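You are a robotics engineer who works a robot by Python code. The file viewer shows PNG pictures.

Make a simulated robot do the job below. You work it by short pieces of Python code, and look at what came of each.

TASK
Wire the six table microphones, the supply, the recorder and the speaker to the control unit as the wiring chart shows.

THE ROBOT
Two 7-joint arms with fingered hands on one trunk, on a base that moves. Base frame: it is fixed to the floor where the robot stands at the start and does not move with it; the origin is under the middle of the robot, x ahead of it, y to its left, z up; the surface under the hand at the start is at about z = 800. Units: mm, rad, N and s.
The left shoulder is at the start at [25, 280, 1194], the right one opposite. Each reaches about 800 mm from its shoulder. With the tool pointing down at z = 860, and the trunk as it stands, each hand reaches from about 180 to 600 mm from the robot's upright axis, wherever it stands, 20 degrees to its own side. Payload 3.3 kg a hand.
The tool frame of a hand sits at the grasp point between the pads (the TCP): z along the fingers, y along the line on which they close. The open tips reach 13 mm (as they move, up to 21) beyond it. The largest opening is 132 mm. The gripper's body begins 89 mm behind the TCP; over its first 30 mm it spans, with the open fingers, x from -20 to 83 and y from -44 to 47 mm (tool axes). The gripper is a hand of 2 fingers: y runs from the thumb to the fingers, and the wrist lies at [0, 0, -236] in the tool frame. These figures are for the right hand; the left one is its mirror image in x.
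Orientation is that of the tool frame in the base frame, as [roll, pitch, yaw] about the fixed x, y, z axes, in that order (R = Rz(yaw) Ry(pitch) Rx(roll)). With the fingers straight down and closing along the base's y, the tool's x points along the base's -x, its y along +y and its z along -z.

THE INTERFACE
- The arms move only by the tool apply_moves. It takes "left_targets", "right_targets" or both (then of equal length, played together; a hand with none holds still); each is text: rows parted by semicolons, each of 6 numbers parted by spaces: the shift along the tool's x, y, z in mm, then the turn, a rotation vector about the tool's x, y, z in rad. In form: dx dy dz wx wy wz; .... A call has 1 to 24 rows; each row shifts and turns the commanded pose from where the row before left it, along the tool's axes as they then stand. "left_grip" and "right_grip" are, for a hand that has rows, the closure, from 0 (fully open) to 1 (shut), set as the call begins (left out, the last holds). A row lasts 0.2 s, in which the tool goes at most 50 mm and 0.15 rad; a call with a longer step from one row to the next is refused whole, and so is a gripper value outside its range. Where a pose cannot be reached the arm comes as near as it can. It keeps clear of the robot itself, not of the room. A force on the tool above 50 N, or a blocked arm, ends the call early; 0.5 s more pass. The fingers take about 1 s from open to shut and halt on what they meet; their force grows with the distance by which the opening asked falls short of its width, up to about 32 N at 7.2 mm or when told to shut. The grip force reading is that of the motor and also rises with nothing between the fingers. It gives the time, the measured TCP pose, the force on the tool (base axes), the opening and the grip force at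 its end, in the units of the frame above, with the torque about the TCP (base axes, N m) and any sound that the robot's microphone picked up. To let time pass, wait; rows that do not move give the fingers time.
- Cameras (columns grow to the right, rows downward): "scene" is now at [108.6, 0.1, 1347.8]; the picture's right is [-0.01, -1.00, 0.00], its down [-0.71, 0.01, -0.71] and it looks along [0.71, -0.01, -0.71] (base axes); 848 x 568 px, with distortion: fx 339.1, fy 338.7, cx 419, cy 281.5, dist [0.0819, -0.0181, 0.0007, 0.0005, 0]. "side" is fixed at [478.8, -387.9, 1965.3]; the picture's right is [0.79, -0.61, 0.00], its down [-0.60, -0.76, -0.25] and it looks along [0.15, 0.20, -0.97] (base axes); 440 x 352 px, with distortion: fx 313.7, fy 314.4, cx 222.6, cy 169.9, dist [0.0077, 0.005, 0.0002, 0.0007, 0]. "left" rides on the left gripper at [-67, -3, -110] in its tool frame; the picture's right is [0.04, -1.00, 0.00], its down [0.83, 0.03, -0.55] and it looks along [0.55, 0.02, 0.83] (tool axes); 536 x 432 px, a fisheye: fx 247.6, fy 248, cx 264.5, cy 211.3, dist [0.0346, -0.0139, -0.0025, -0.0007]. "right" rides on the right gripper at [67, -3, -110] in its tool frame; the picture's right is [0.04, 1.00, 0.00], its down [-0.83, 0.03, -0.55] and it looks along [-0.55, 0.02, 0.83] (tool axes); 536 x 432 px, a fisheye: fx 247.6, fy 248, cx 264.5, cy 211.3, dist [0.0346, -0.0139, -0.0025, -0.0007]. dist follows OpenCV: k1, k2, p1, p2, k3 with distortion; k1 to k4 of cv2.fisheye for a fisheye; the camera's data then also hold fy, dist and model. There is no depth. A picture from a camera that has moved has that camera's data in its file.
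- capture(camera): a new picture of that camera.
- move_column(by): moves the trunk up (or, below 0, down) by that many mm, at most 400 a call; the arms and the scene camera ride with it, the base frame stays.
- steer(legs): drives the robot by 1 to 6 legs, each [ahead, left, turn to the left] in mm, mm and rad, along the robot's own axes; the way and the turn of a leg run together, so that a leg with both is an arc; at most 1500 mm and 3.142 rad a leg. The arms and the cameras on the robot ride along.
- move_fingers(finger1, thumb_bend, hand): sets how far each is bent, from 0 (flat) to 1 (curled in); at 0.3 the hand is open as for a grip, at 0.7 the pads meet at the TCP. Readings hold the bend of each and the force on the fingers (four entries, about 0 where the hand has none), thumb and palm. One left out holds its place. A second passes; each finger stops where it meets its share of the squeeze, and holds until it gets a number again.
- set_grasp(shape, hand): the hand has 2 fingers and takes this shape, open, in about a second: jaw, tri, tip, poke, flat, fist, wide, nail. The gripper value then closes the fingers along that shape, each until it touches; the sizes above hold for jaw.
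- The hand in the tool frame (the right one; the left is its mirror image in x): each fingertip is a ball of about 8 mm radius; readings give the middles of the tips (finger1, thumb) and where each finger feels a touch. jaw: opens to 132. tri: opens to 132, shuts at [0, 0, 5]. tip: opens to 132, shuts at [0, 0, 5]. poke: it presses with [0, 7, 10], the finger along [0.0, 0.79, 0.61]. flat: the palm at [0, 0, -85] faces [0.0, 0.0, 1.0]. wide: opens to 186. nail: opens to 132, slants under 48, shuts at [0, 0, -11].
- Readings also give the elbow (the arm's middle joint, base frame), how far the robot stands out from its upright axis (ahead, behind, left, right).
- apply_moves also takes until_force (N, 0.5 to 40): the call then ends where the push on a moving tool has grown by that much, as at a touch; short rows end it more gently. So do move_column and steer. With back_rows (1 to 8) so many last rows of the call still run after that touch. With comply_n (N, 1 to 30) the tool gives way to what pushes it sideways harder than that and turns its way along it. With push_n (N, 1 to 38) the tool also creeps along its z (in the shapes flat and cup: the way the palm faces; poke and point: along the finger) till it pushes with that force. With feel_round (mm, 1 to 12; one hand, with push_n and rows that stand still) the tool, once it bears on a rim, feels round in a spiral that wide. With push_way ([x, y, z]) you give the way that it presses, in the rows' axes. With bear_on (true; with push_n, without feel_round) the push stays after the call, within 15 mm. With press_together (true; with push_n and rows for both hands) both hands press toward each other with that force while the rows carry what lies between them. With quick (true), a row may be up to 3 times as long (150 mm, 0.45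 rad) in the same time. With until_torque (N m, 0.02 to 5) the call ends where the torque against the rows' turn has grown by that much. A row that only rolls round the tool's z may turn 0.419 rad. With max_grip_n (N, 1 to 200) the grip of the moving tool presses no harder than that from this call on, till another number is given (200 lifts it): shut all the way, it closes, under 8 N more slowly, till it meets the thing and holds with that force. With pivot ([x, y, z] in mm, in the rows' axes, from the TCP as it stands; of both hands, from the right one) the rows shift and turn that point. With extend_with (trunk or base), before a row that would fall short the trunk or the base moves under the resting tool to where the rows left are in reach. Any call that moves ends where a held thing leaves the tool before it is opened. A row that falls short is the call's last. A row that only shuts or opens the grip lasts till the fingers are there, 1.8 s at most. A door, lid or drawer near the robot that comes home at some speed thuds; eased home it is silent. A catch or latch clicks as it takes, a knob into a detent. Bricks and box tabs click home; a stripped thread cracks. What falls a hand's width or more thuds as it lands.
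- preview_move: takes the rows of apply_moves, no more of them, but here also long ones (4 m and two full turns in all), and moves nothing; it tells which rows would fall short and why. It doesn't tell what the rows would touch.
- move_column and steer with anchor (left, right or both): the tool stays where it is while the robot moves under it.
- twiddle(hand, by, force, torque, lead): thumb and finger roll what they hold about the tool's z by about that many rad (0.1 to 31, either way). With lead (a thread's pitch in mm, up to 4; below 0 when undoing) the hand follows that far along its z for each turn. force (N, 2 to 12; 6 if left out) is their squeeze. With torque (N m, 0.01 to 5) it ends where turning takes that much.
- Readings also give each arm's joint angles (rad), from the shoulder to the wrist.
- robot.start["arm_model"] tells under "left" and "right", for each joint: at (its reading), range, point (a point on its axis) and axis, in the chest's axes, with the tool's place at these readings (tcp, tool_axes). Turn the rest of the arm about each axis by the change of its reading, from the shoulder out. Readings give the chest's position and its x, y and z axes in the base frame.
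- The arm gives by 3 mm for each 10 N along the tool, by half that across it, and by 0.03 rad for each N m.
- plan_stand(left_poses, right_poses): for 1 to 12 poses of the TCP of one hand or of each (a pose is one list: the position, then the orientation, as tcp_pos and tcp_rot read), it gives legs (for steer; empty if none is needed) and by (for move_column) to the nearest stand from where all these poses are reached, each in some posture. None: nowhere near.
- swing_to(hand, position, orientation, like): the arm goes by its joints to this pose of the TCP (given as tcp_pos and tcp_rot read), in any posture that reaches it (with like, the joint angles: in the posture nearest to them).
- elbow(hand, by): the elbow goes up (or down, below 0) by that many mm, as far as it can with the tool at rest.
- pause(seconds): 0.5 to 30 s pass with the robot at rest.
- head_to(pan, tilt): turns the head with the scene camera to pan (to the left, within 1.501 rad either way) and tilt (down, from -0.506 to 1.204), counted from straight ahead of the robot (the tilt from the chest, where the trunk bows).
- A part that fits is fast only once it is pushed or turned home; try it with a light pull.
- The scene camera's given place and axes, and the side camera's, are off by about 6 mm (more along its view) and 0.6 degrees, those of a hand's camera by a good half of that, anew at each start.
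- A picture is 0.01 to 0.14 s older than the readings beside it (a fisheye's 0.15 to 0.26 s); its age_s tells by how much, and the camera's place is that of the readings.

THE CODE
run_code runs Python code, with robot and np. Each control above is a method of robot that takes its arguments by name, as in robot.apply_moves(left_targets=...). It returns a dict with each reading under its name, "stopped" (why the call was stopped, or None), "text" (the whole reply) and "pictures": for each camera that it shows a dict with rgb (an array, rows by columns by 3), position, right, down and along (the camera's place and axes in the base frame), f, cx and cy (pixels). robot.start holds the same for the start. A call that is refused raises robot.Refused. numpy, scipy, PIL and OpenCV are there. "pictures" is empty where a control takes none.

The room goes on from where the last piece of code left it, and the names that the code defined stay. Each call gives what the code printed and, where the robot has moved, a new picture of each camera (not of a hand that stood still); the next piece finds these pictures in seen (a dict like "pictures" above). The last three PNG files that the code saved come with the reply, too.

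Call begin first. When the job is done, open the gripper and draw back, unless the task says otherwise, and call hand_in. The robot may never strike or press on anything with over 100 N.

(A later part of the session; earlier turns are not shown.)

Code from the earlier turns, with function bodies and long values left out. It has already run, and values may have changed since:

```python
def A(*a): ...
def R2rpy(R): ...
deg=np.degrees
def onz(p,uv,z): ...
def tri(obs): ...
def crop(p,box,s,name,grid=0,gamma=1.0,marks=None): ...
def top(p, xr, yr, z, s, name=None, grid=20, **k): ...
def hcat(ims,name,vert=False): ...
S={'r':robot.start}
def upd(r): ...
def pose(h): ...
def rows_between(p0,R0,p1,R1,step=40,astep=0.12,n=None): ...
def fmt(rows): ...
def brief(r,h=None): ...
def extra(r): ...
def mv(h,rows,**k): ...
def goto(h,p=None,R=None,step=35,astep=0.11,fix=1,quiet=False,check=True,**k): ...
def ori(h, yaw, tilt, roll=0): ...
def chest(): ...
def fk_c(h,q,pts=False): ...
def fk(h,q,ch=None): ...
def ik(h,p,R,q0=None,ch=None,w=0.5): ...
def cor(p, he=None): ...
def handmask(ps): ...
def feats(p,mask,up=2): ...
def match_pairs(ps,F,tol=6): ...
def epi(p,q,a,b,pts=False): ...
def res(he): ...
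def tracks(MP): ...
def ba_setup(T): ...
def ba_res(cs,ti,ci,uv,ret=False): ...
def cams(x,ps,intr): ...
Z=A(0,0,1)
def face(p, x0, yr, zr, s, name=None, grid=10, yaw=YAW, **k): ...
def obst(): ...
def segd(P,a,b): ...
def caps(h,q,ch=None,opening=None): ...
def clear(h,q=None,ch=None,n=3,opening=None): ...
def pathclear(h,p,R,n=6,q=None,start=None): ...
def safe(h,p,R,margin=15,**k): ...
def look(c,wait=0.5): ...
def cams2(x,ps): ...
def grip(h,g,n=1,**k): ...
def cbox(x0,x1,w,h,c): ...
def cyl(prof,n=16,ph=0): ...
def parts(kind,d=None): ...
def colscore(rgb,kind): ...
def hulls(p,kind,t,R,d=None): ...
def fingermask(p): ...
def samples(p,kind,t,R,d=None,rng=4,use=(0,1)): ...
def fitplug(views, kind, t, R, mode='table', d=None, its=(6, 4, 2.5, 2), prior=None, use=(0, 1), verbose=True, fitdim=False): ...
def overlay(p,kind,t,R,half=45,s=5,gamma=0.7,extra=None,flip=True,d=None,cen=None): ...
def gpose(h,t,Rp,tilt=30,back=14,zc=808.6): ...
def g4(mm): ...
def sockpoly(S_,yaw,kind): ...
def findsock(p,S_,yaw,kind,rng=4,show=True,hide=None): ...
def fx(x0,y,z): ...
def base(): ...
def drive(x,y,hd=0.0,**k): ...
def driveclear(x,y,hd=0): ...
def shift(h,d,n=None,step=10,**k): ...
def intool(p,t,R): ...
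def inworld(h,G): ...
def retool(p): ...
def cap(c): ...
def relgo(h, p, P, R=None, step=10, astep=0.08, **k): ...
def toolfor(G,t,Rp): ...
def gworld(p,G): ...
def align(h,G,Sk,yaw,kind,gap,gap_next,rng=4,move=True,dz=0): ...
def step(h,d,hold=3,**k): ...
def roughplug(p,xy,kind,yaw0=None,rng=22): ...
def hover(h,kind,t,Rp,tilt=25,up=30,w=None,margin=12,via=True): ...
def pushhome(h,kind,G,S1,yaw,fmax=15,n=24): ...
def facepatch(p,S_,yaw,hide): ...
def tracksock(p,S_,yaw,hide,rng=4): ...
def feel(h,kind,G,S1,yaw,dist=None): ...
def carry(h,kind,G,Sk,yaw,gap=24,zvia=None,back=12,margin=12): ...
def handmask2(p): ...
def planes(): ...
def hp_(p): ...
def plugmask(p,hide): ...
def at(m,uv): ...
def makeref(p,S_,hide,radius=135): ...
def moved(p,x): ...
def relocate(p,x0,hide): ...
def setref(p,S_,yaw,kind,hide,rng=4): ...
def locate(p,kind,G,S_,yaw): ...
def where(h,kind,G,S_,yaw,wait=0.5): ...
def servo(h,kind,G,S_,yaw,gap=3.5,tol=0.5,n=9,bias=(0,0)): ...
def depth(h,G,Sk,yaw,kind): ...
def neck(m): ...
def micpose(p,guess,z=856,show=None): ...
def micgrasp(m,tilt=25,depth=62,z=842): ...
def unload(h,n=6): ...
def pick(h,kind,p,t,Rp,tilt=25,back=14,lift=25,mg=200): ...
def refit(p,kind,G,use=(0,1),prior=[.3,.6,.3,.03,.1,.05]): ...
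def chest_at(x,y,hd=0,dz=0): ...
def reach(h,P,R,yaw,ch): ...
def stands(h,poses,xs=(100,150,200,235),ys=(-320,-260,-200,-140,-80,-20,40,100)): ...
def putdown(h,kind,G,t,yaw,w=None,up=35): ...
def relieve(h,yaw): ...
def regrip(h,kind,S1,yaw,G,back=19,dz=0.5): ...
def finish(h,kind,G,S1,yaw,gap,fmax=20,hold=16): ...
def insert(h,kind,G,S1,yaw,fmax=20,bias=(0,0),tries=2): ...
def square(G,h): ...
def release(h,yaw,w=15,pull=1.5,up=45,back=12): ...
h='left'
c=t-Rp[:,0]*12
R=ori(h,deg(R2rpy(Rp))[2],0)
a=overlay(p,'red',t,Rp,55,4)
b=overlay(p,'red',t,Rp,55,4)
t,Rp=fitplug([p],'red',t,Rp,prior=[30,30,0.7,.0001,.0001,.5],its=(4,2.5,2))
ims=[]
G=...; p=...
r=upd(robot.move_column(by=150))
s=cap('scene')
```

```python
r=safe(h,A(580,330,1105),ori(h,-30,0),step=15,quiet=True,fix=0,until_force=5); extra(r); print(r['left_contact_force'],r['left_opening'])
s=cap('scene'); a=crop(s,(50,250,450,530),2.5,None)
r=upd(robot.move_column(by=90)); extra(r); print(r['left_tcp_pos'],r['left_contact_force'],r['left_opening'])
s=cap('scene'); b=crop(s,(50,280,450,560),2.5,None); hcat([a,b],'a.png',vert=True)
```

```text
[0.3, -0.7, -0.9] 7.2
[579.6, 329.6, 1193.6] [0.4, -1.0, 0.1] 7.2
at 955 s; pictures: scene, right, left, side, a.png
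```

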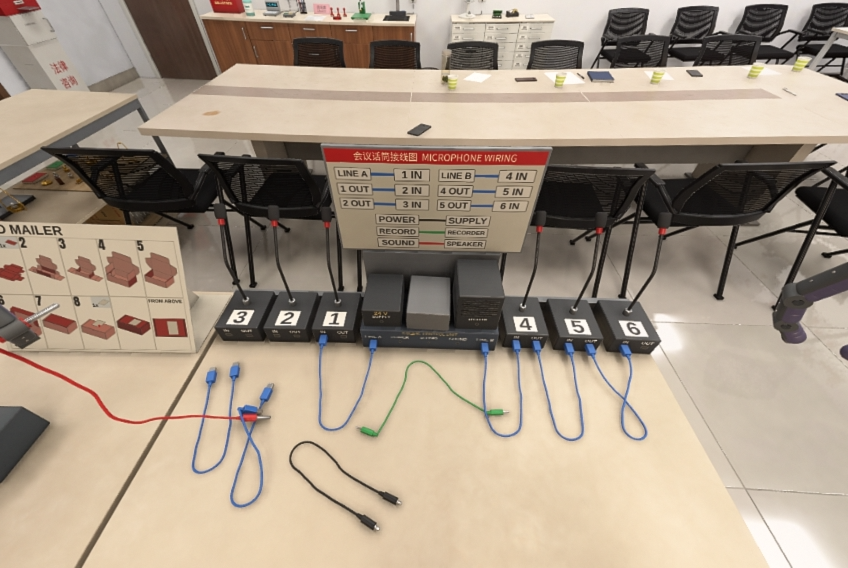

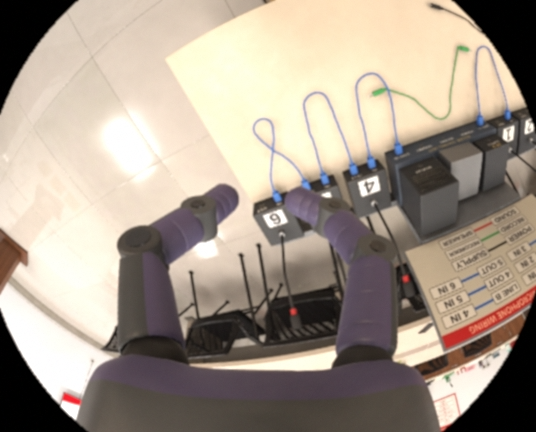

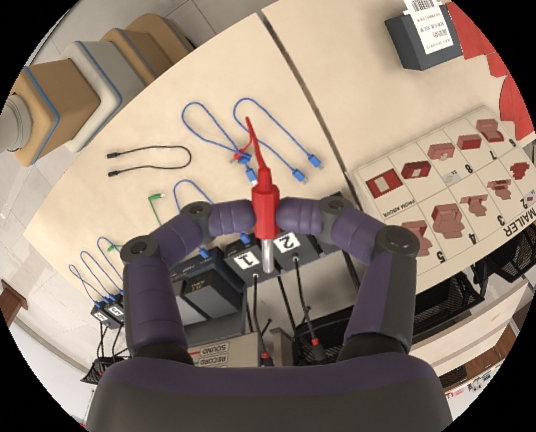

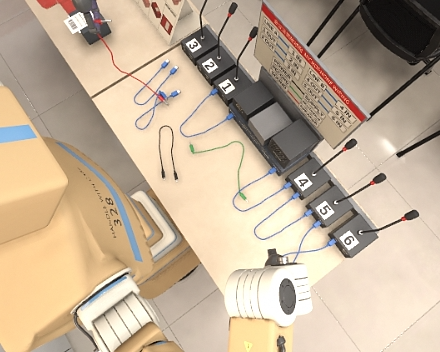

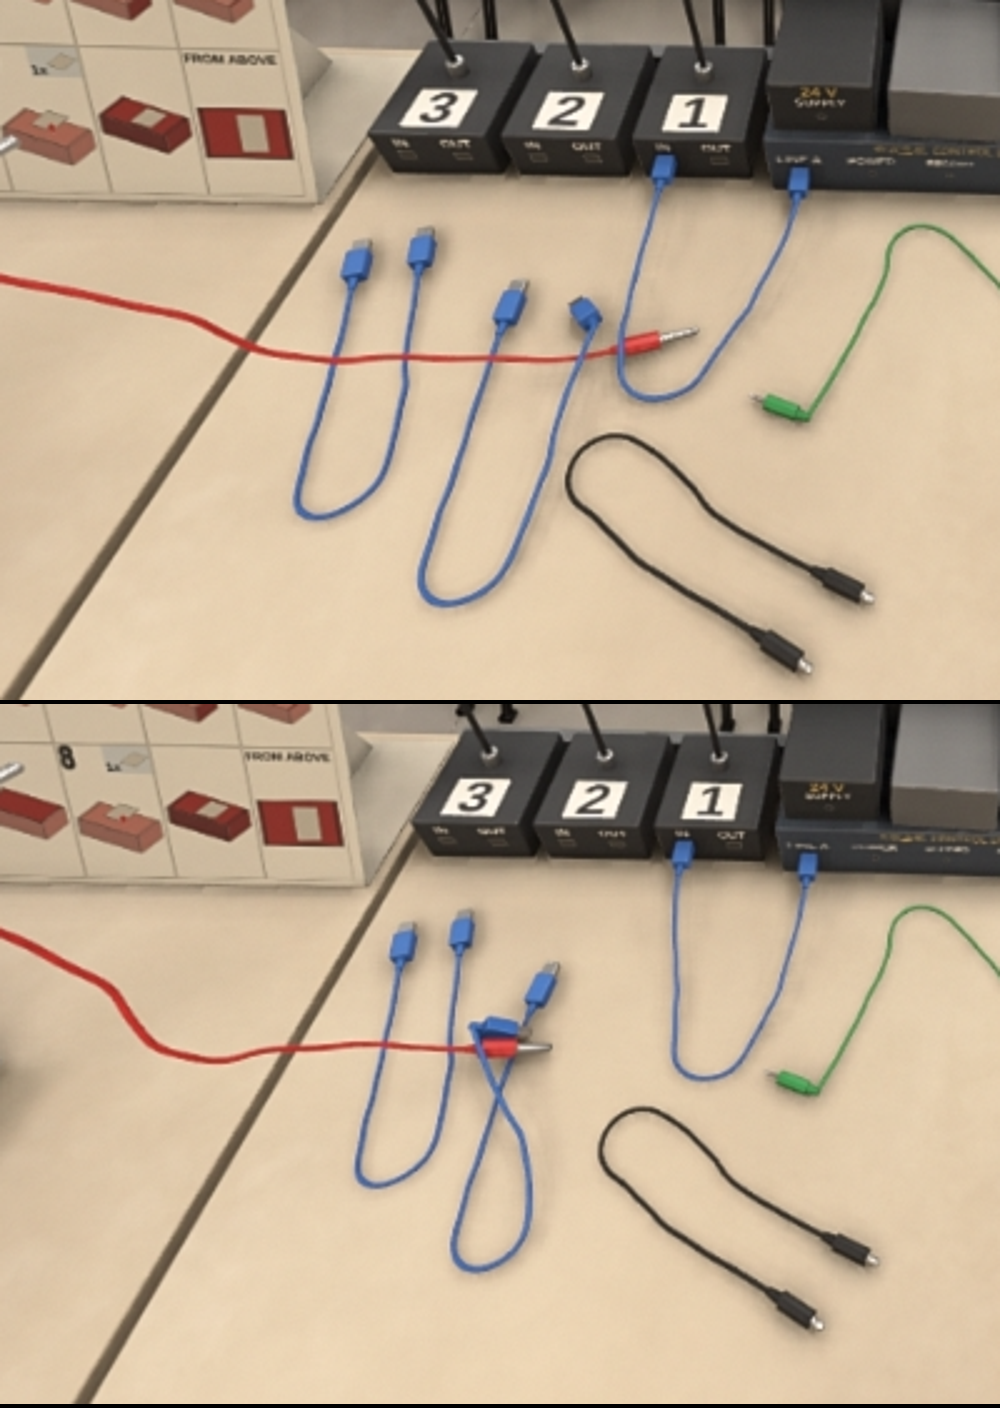

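```python
r=safe(h,A(600,190,1205),ori(h,-30,0),step=15,quiet=True,fix=0,until_force=5); extra(r)
s=cap('scene'); a=crop(s,(50,280,450,560),2.5,None)
r=upd(robot.move_column(by=60)); extra(r); print(r['left_tcp_pos'],r['left_contact_force'],r['left_opening'])
s=cap('scene'); b=crop(s,(50,288,450,568),2.5,None); hcat([a,b],'a.png',vert=True)
```

```text
[598.9, 189.8, 1266.2] [0.6, 0.5, -0.2] 7.2
at 964 s; pictures: scene, right, left, side, a.png
```

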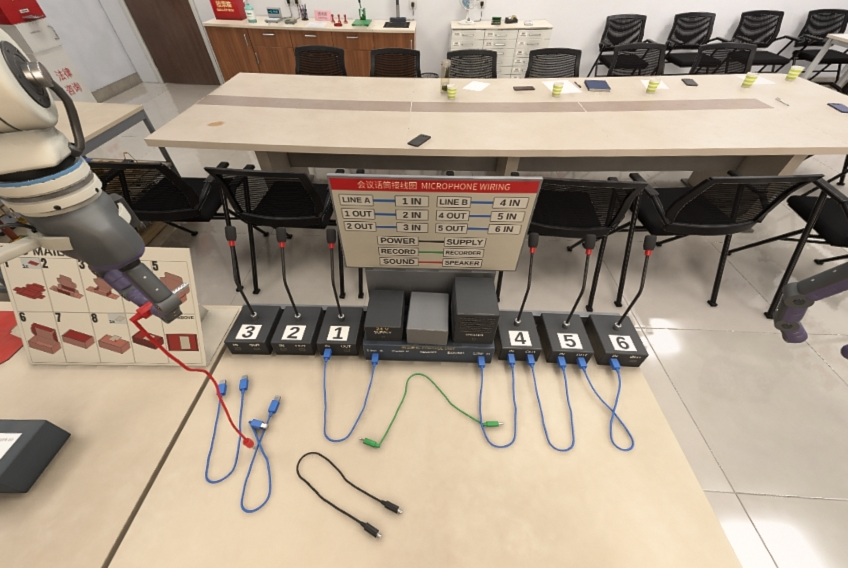

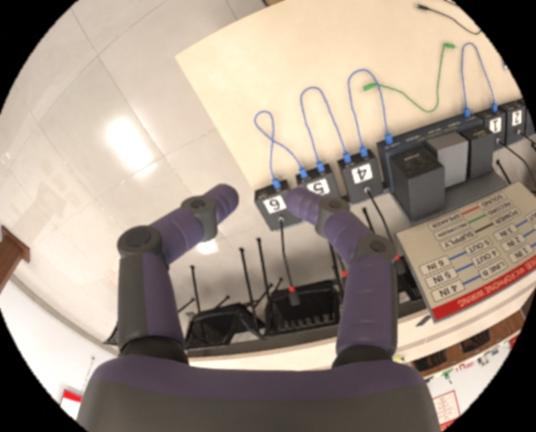

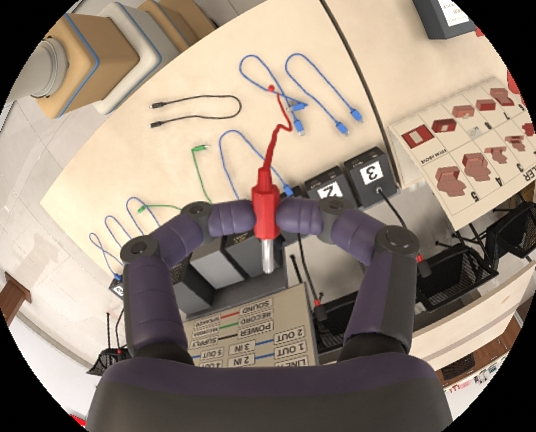

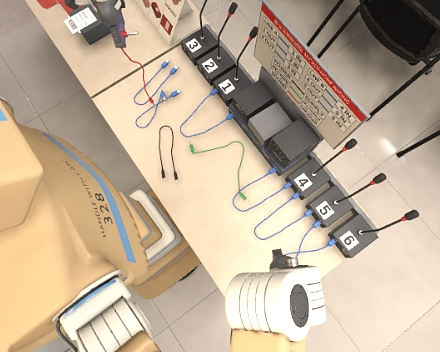

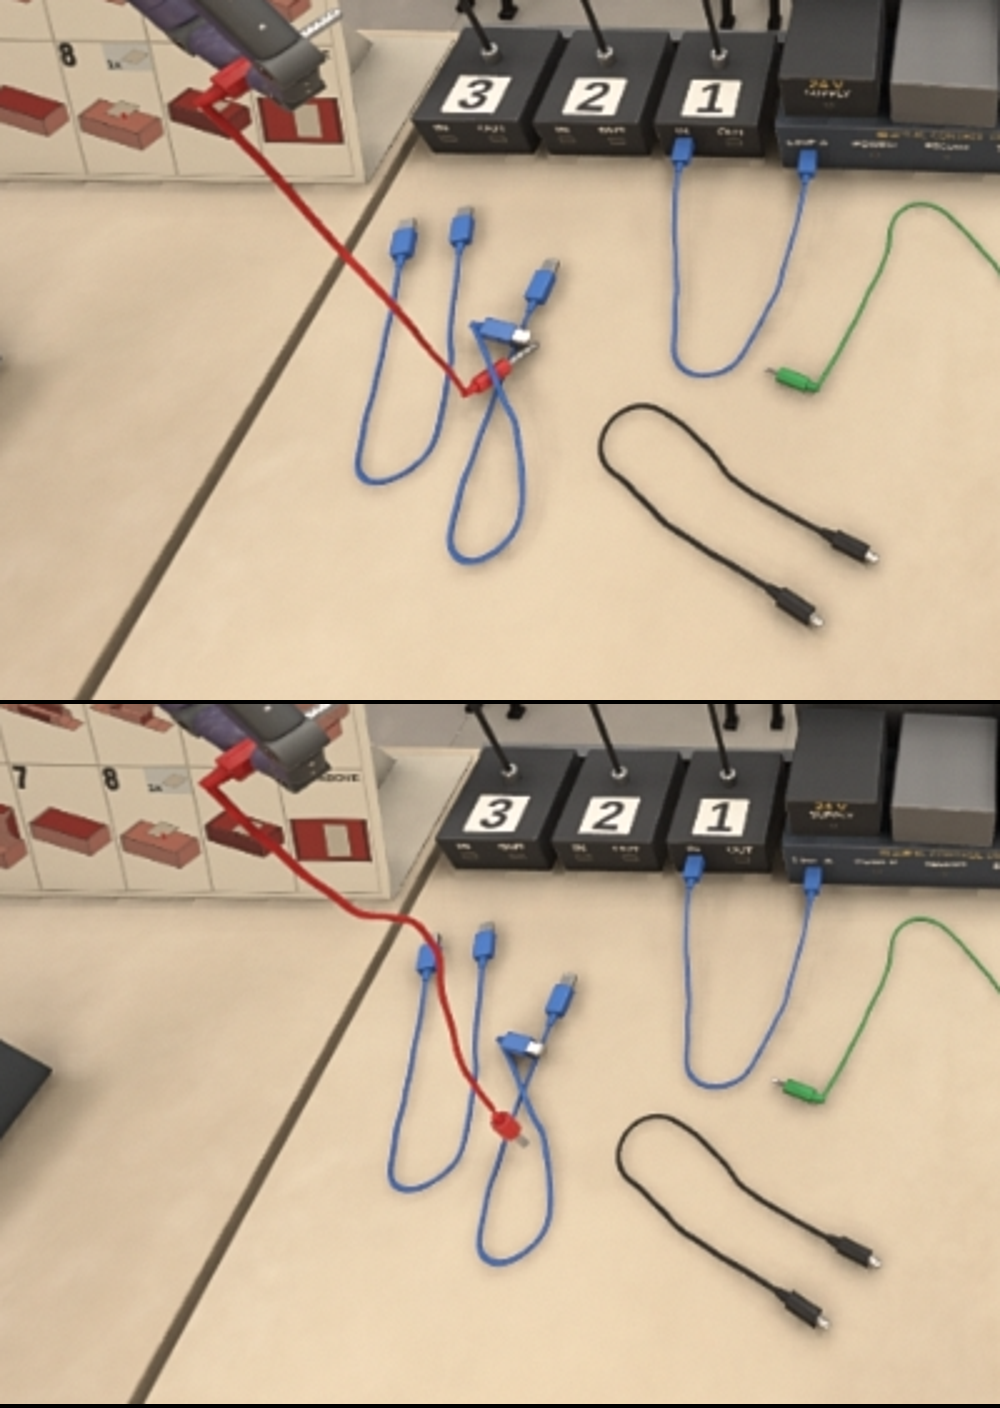

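```python
s=cap('scene'); sd=cap('side'); print(tri([(s,(252,446)),(sd,(153,103))]))
r=safe(h,A(630,60,1285),ori(h,-10,0),step=15,quiet=True,fix=0); extra(r)
r=drive(175,-318); print(pose(h)[0])
r=safe(h,A(585,-205,1285),ori(h,0,0),step=12,quiet=True,fix=0); extra(r); upd(robot.pause(seconds=2))
s=cap('scene'); crop(s,(150,200,650,568),2.5,'a.png'); print(S['r']['left_joint angles'])
```

```text
(array([610.88, 232.06, 819.53]), [array([-1. , -0.5]), array([0.2, 0.6])])
base [179.3, -318.3, -0.003] None
[ 576.  -151.2 1286. ]
[2.302, 0.066, -2.077, 1.471, -1.201, 0.766, 1.367]
at 978 s; pictures: scene, right, left, side, a.png
```

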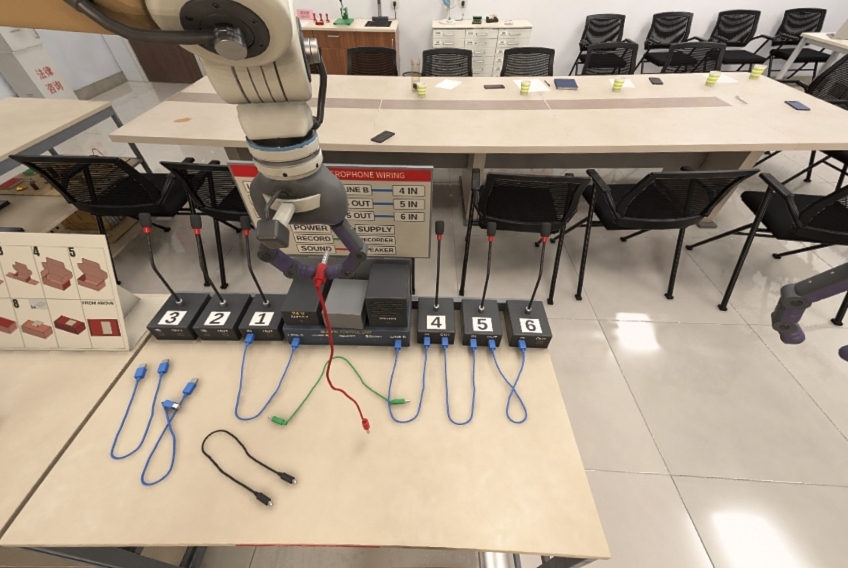

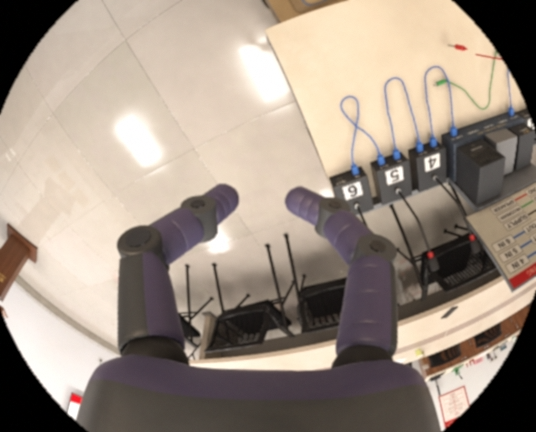

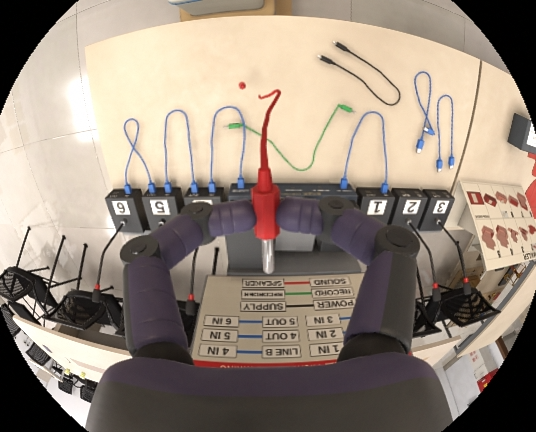

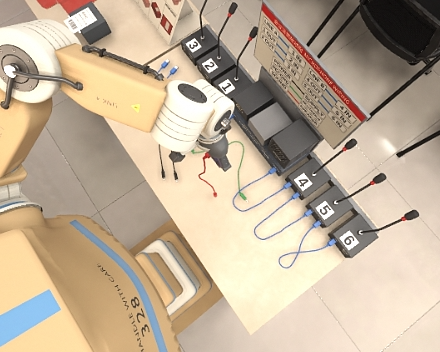

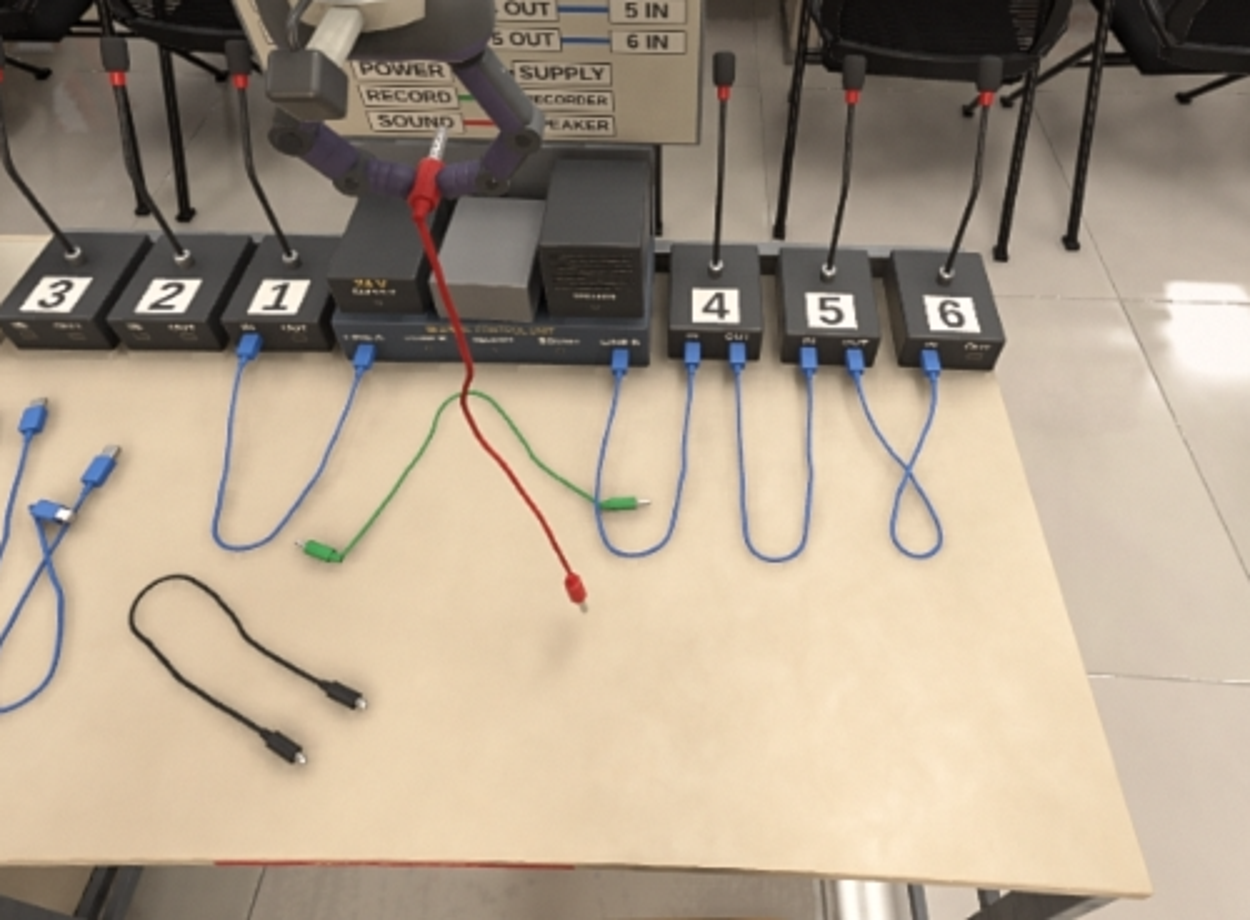

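```python
r=safe(h,A(625,-205,1285),ori(h,0,0),step=8,quiet=True,fix=0); upd(robot.pause(seconds=3))
r=goto(h,A(625,-205,1245),step=8,quiet=True,fix=0)
r=goto(h,A(520,-190,1215),step=15,quiet=True,fix=0)
r=upd(robot.move_column(by=-100)); extra(r); print(r['left_tcp_pos'])
s=cap('scene'); crop(s,(150,200,650,568),2.5,'a.png')
```

```text
[518.9, -190.3, 1116.5]
at 992 s; pictures: scene, right, left, side, a.png
```

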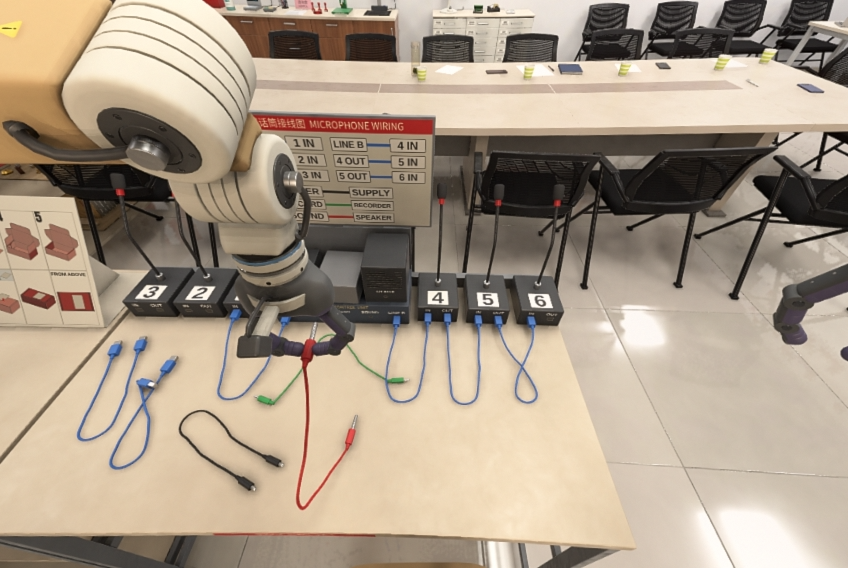

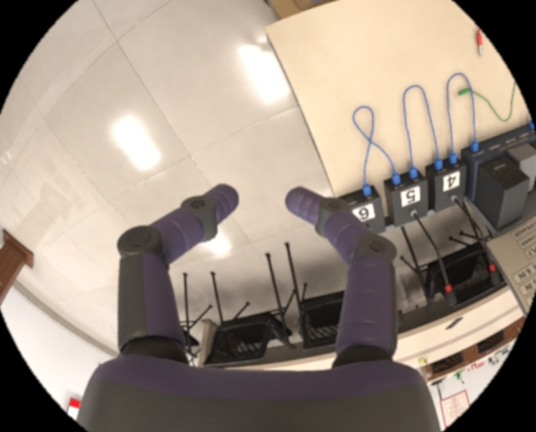

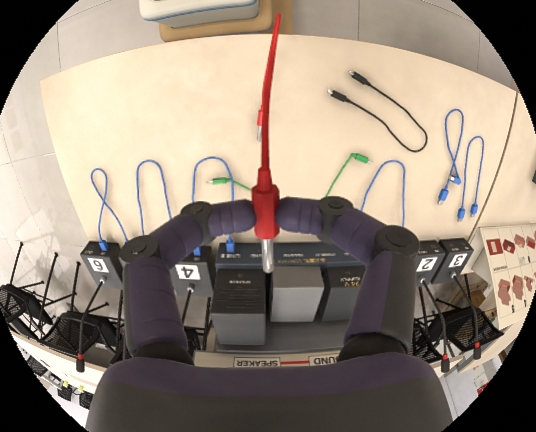

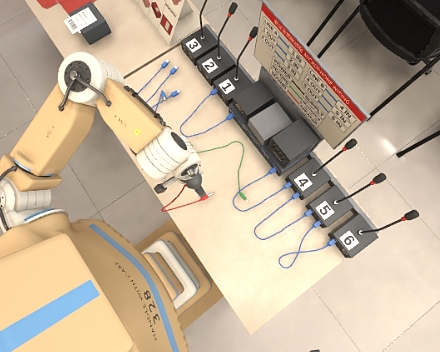

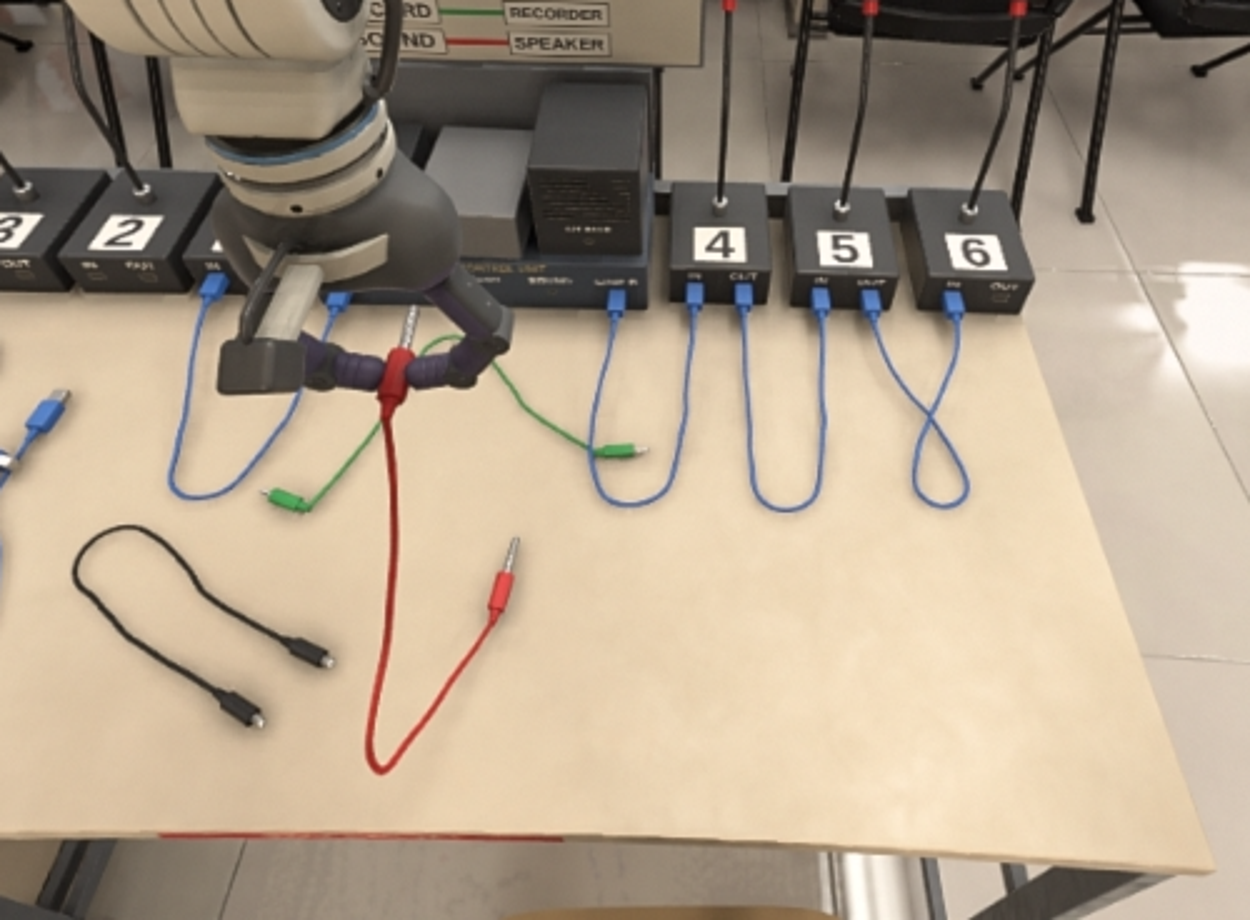

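```python
r=upd(robot.move_column(by=100)); r=goto(h,A(560,-200,1280),step=12,quiet=True,fix=0)
r=safe(h,A(680,-205,1280),ori(h,0,0),step=8,quiet=True,fix=0); upd(robot.pause(seconds=3))
r=goto(h,A(680,-205,1245),step=8,quiet=True,fix=0)
r=goto(h,A(585,-185,1215),step=15,quiet=True,fix=0)
r=upd(robot.move_column(by=-150)); extra(r)
r=goto(h,A(610,-150,1060),step=15,quiet=True,fix=0)
r=upd(robot.move_column(by=-150)); extra(r); print(r['left_tcp_pos'],r['chest position'])
s=cap('scene'); crop(s,(150,200,650,568),2.5,'a.png')
```

```text
PREVIEW: left hand would fall short: row 16 (row 16: joint 3 at its end (1 is at the shoulder); short by 9.0 mm and 0.0 rad; the last pose is in reach with the trunk moved by 50.0 mm; with extend_with the robot looks for a place from which the rows are in reach)
left fingertips at the last pose, as now bent (base frame): [[680.0, -217.0, 1292.0], [680.0, -193.0, 1292.0]]
Traceback (most recent call last):
  File "code116", line 2, in <module>
    r=safe(h,A(680,-205,1280),ori(h,0,0),step=8,quiet=True,fix=0); upd(robot.pause(seconds=3))
RuntimeError: not in reach
at 996 s; pictures: scene, right, left, side
```

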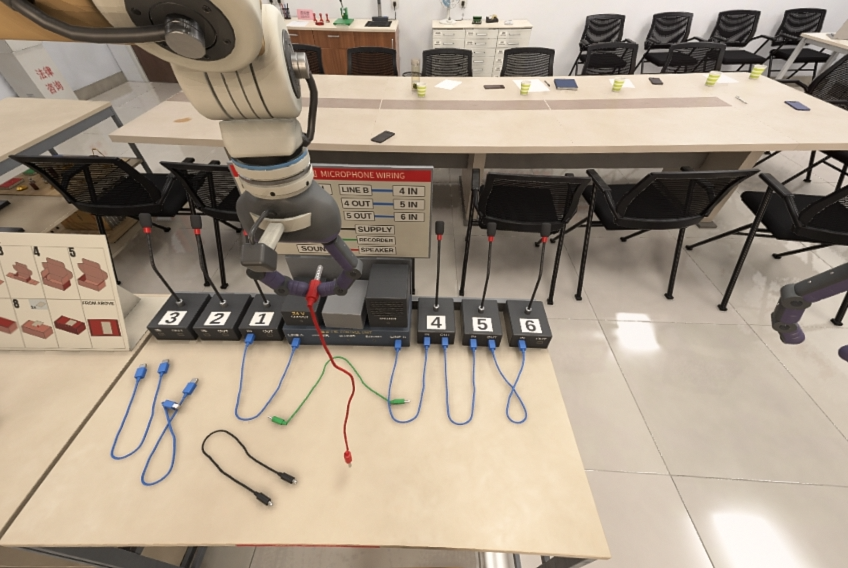

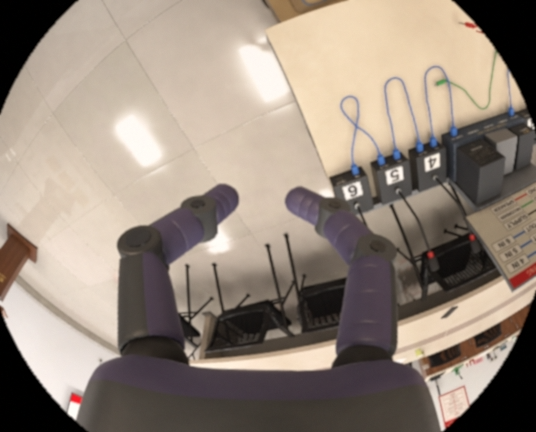

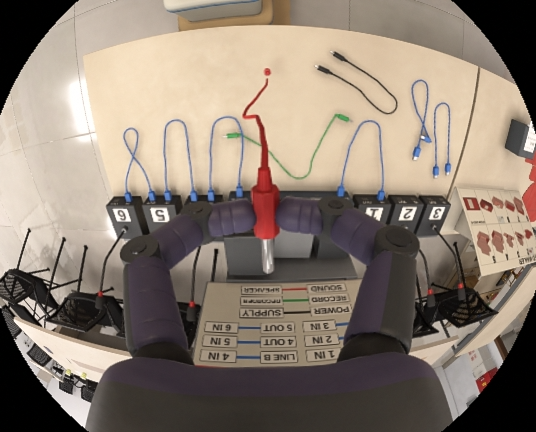

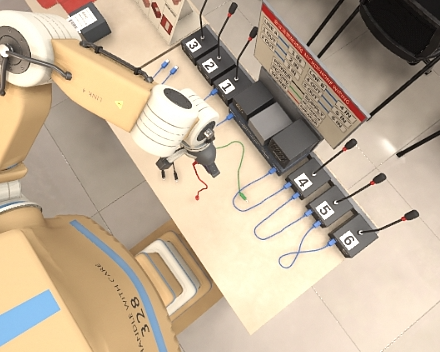

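```python
r=drive(220,-318)
r=safe(h,A(680,-205,1280),ori(h,0,0),step=8,quiet=True,fix=0); upd(robot.pause(seconds=4))
r=goto(h,A(680,-205,1245),step=8,quiet=True,fix=0)
r=goto(h,A(585,-185,1215),step=15,quiet=True,fix=0)
r=upd(robot.move_column(by=-150)); extra(r)
r=goto(h,A(610,-150,1060),step=15,quiet=True,fix=0)
r=upd(robot.move_column(by=-150)); extra(r); print(r['left_tcp_pos'],r['chest position'])
s=cap('scene'); crop(s,(150,200,650,568),2.5,'a.png')
```

```text
base [220.9, -318.0, -0.0] None
[609.3, -149.2, 911.9] [232.8, -321.3, 1121.2]
at 1019 s; pictures: scene, right, left, side, a.png
```

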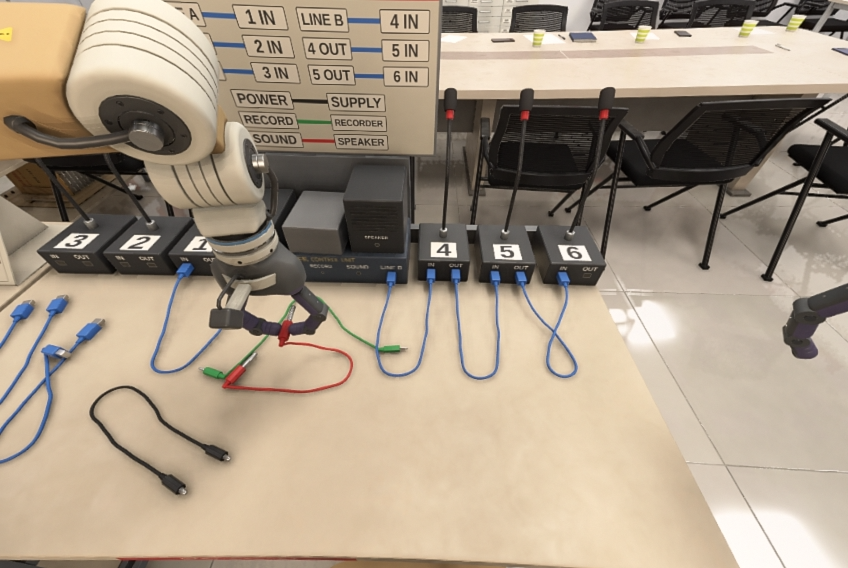

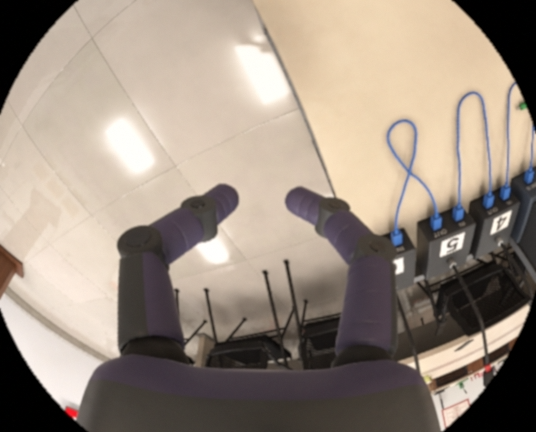

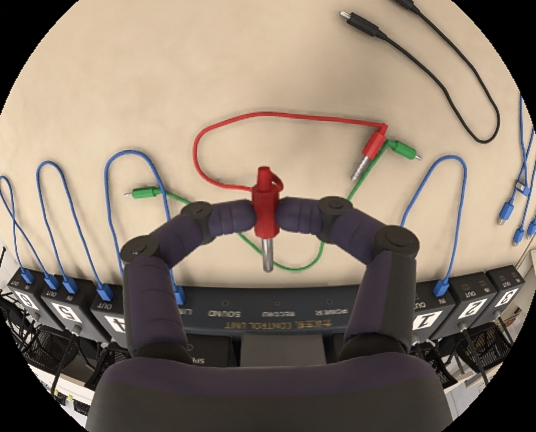

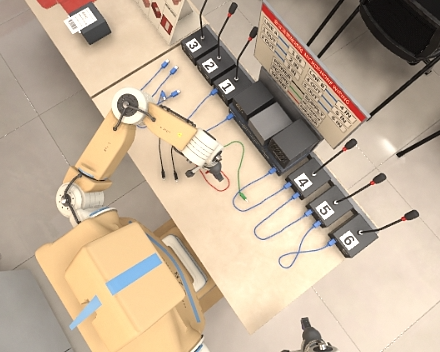

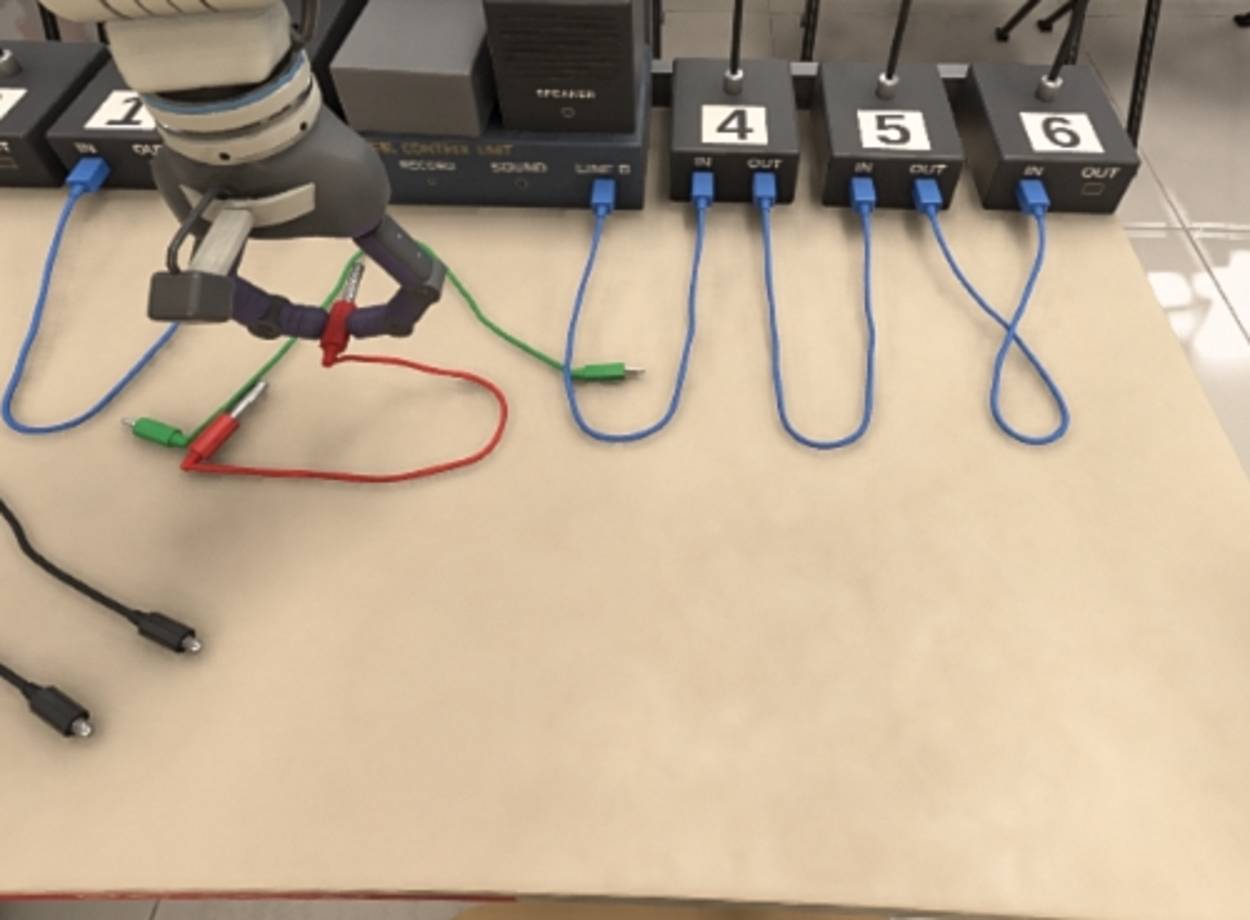

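```python
r=drive(150,-318)
r=safe(h,A(525,-232,880),ori(h,0,0),step=12,quiet=True,fix=0); extra(r)
r=goto(h,A(525,-232,812),step=10,quiet=True,fix=0,until_force=4); extra(r)
r=shift(h,A(0,0,-18),step=2,until_force=2.5); print(r['left_tcp_pos'],r['stopped'])
r=grip(h,g4(26),n=2); r=shift(h,Z*25,step=6); p=look(h)
t,Rp=roughplug(p,(525,-232),'red',0)
s=cap('scene'); crop(s,(150,200,650,568),2.5,'a.png')
```

```text
base [147.5, -321.2, -0.006] None
[524.9, -233.2, 800.3] stopped in row 9 (left hand): the force on the tool changed by as much as was asked; the commanded pose now lies on the row's line, as far along as the tool got
 fit red t [ 533.05 -226.48  806.6 ] rpy [  0.     0.   -13.95] n [96] med 0.22
at 1033 s; pictures: scene, right, left, side, a.png
```

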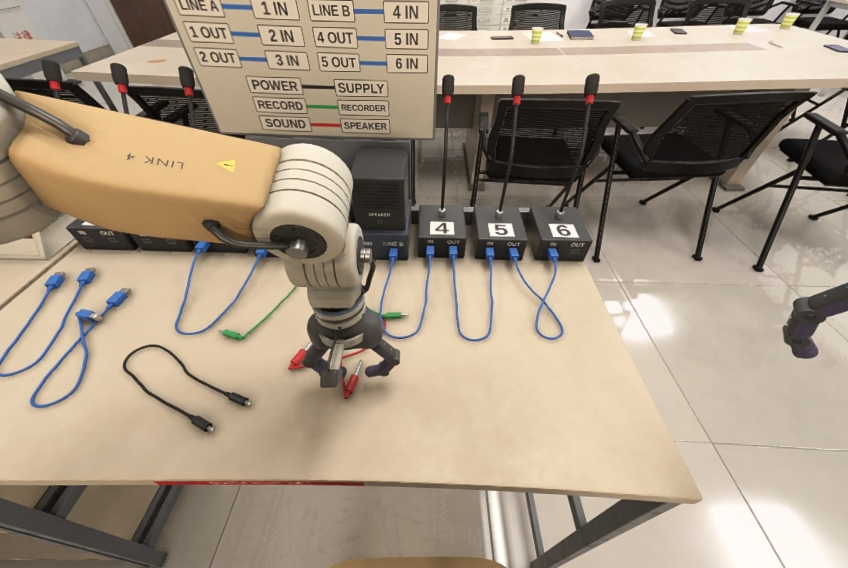

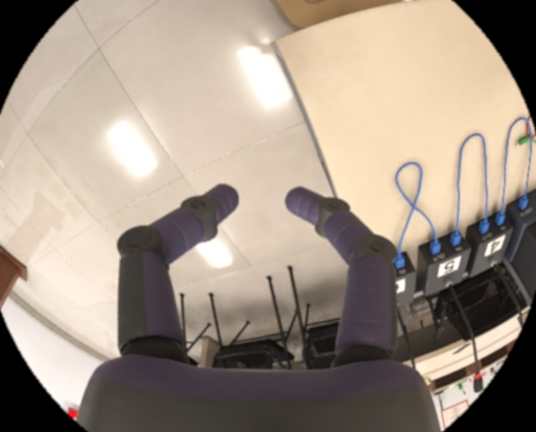

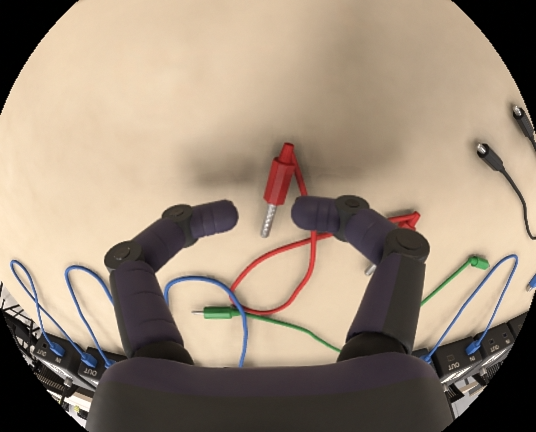

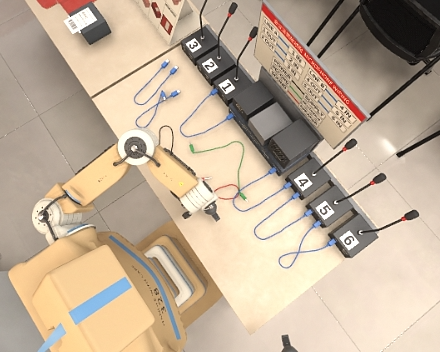

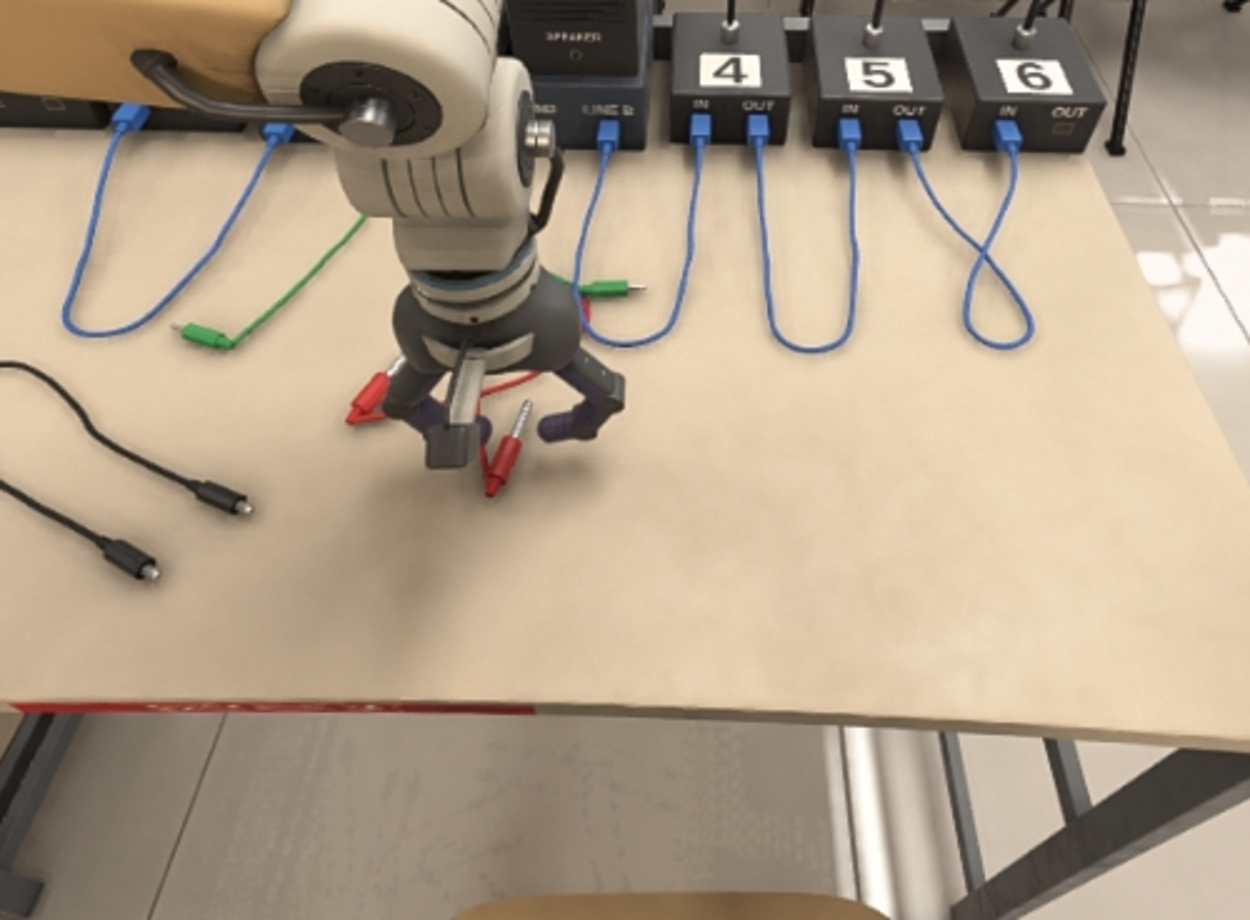

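```python
r=safe(h,A(525,-150,920),ori(h,0,5),quiet=True,fix=0)
r=upd(robot.set_grasp(shape='jaw',hand=h)); r=grip(h,g4(28),n=2,max_grip_n=200)
r=safe(h,A(545,-20,920),ori(h,0,5),quiet=True,fix=0)
r=drive(232,-110)
r=safe(h,A(640,240,880),ori(h,0,10),quiet=True,fix=0)
p=look(h); top(p,(520,860),(120,420),806,3.2,'a.png',20)
```

```text
base [230.1, -103.1, -0.007] None
at 1042 s; pictures: scene, right, left, side, a.png
```

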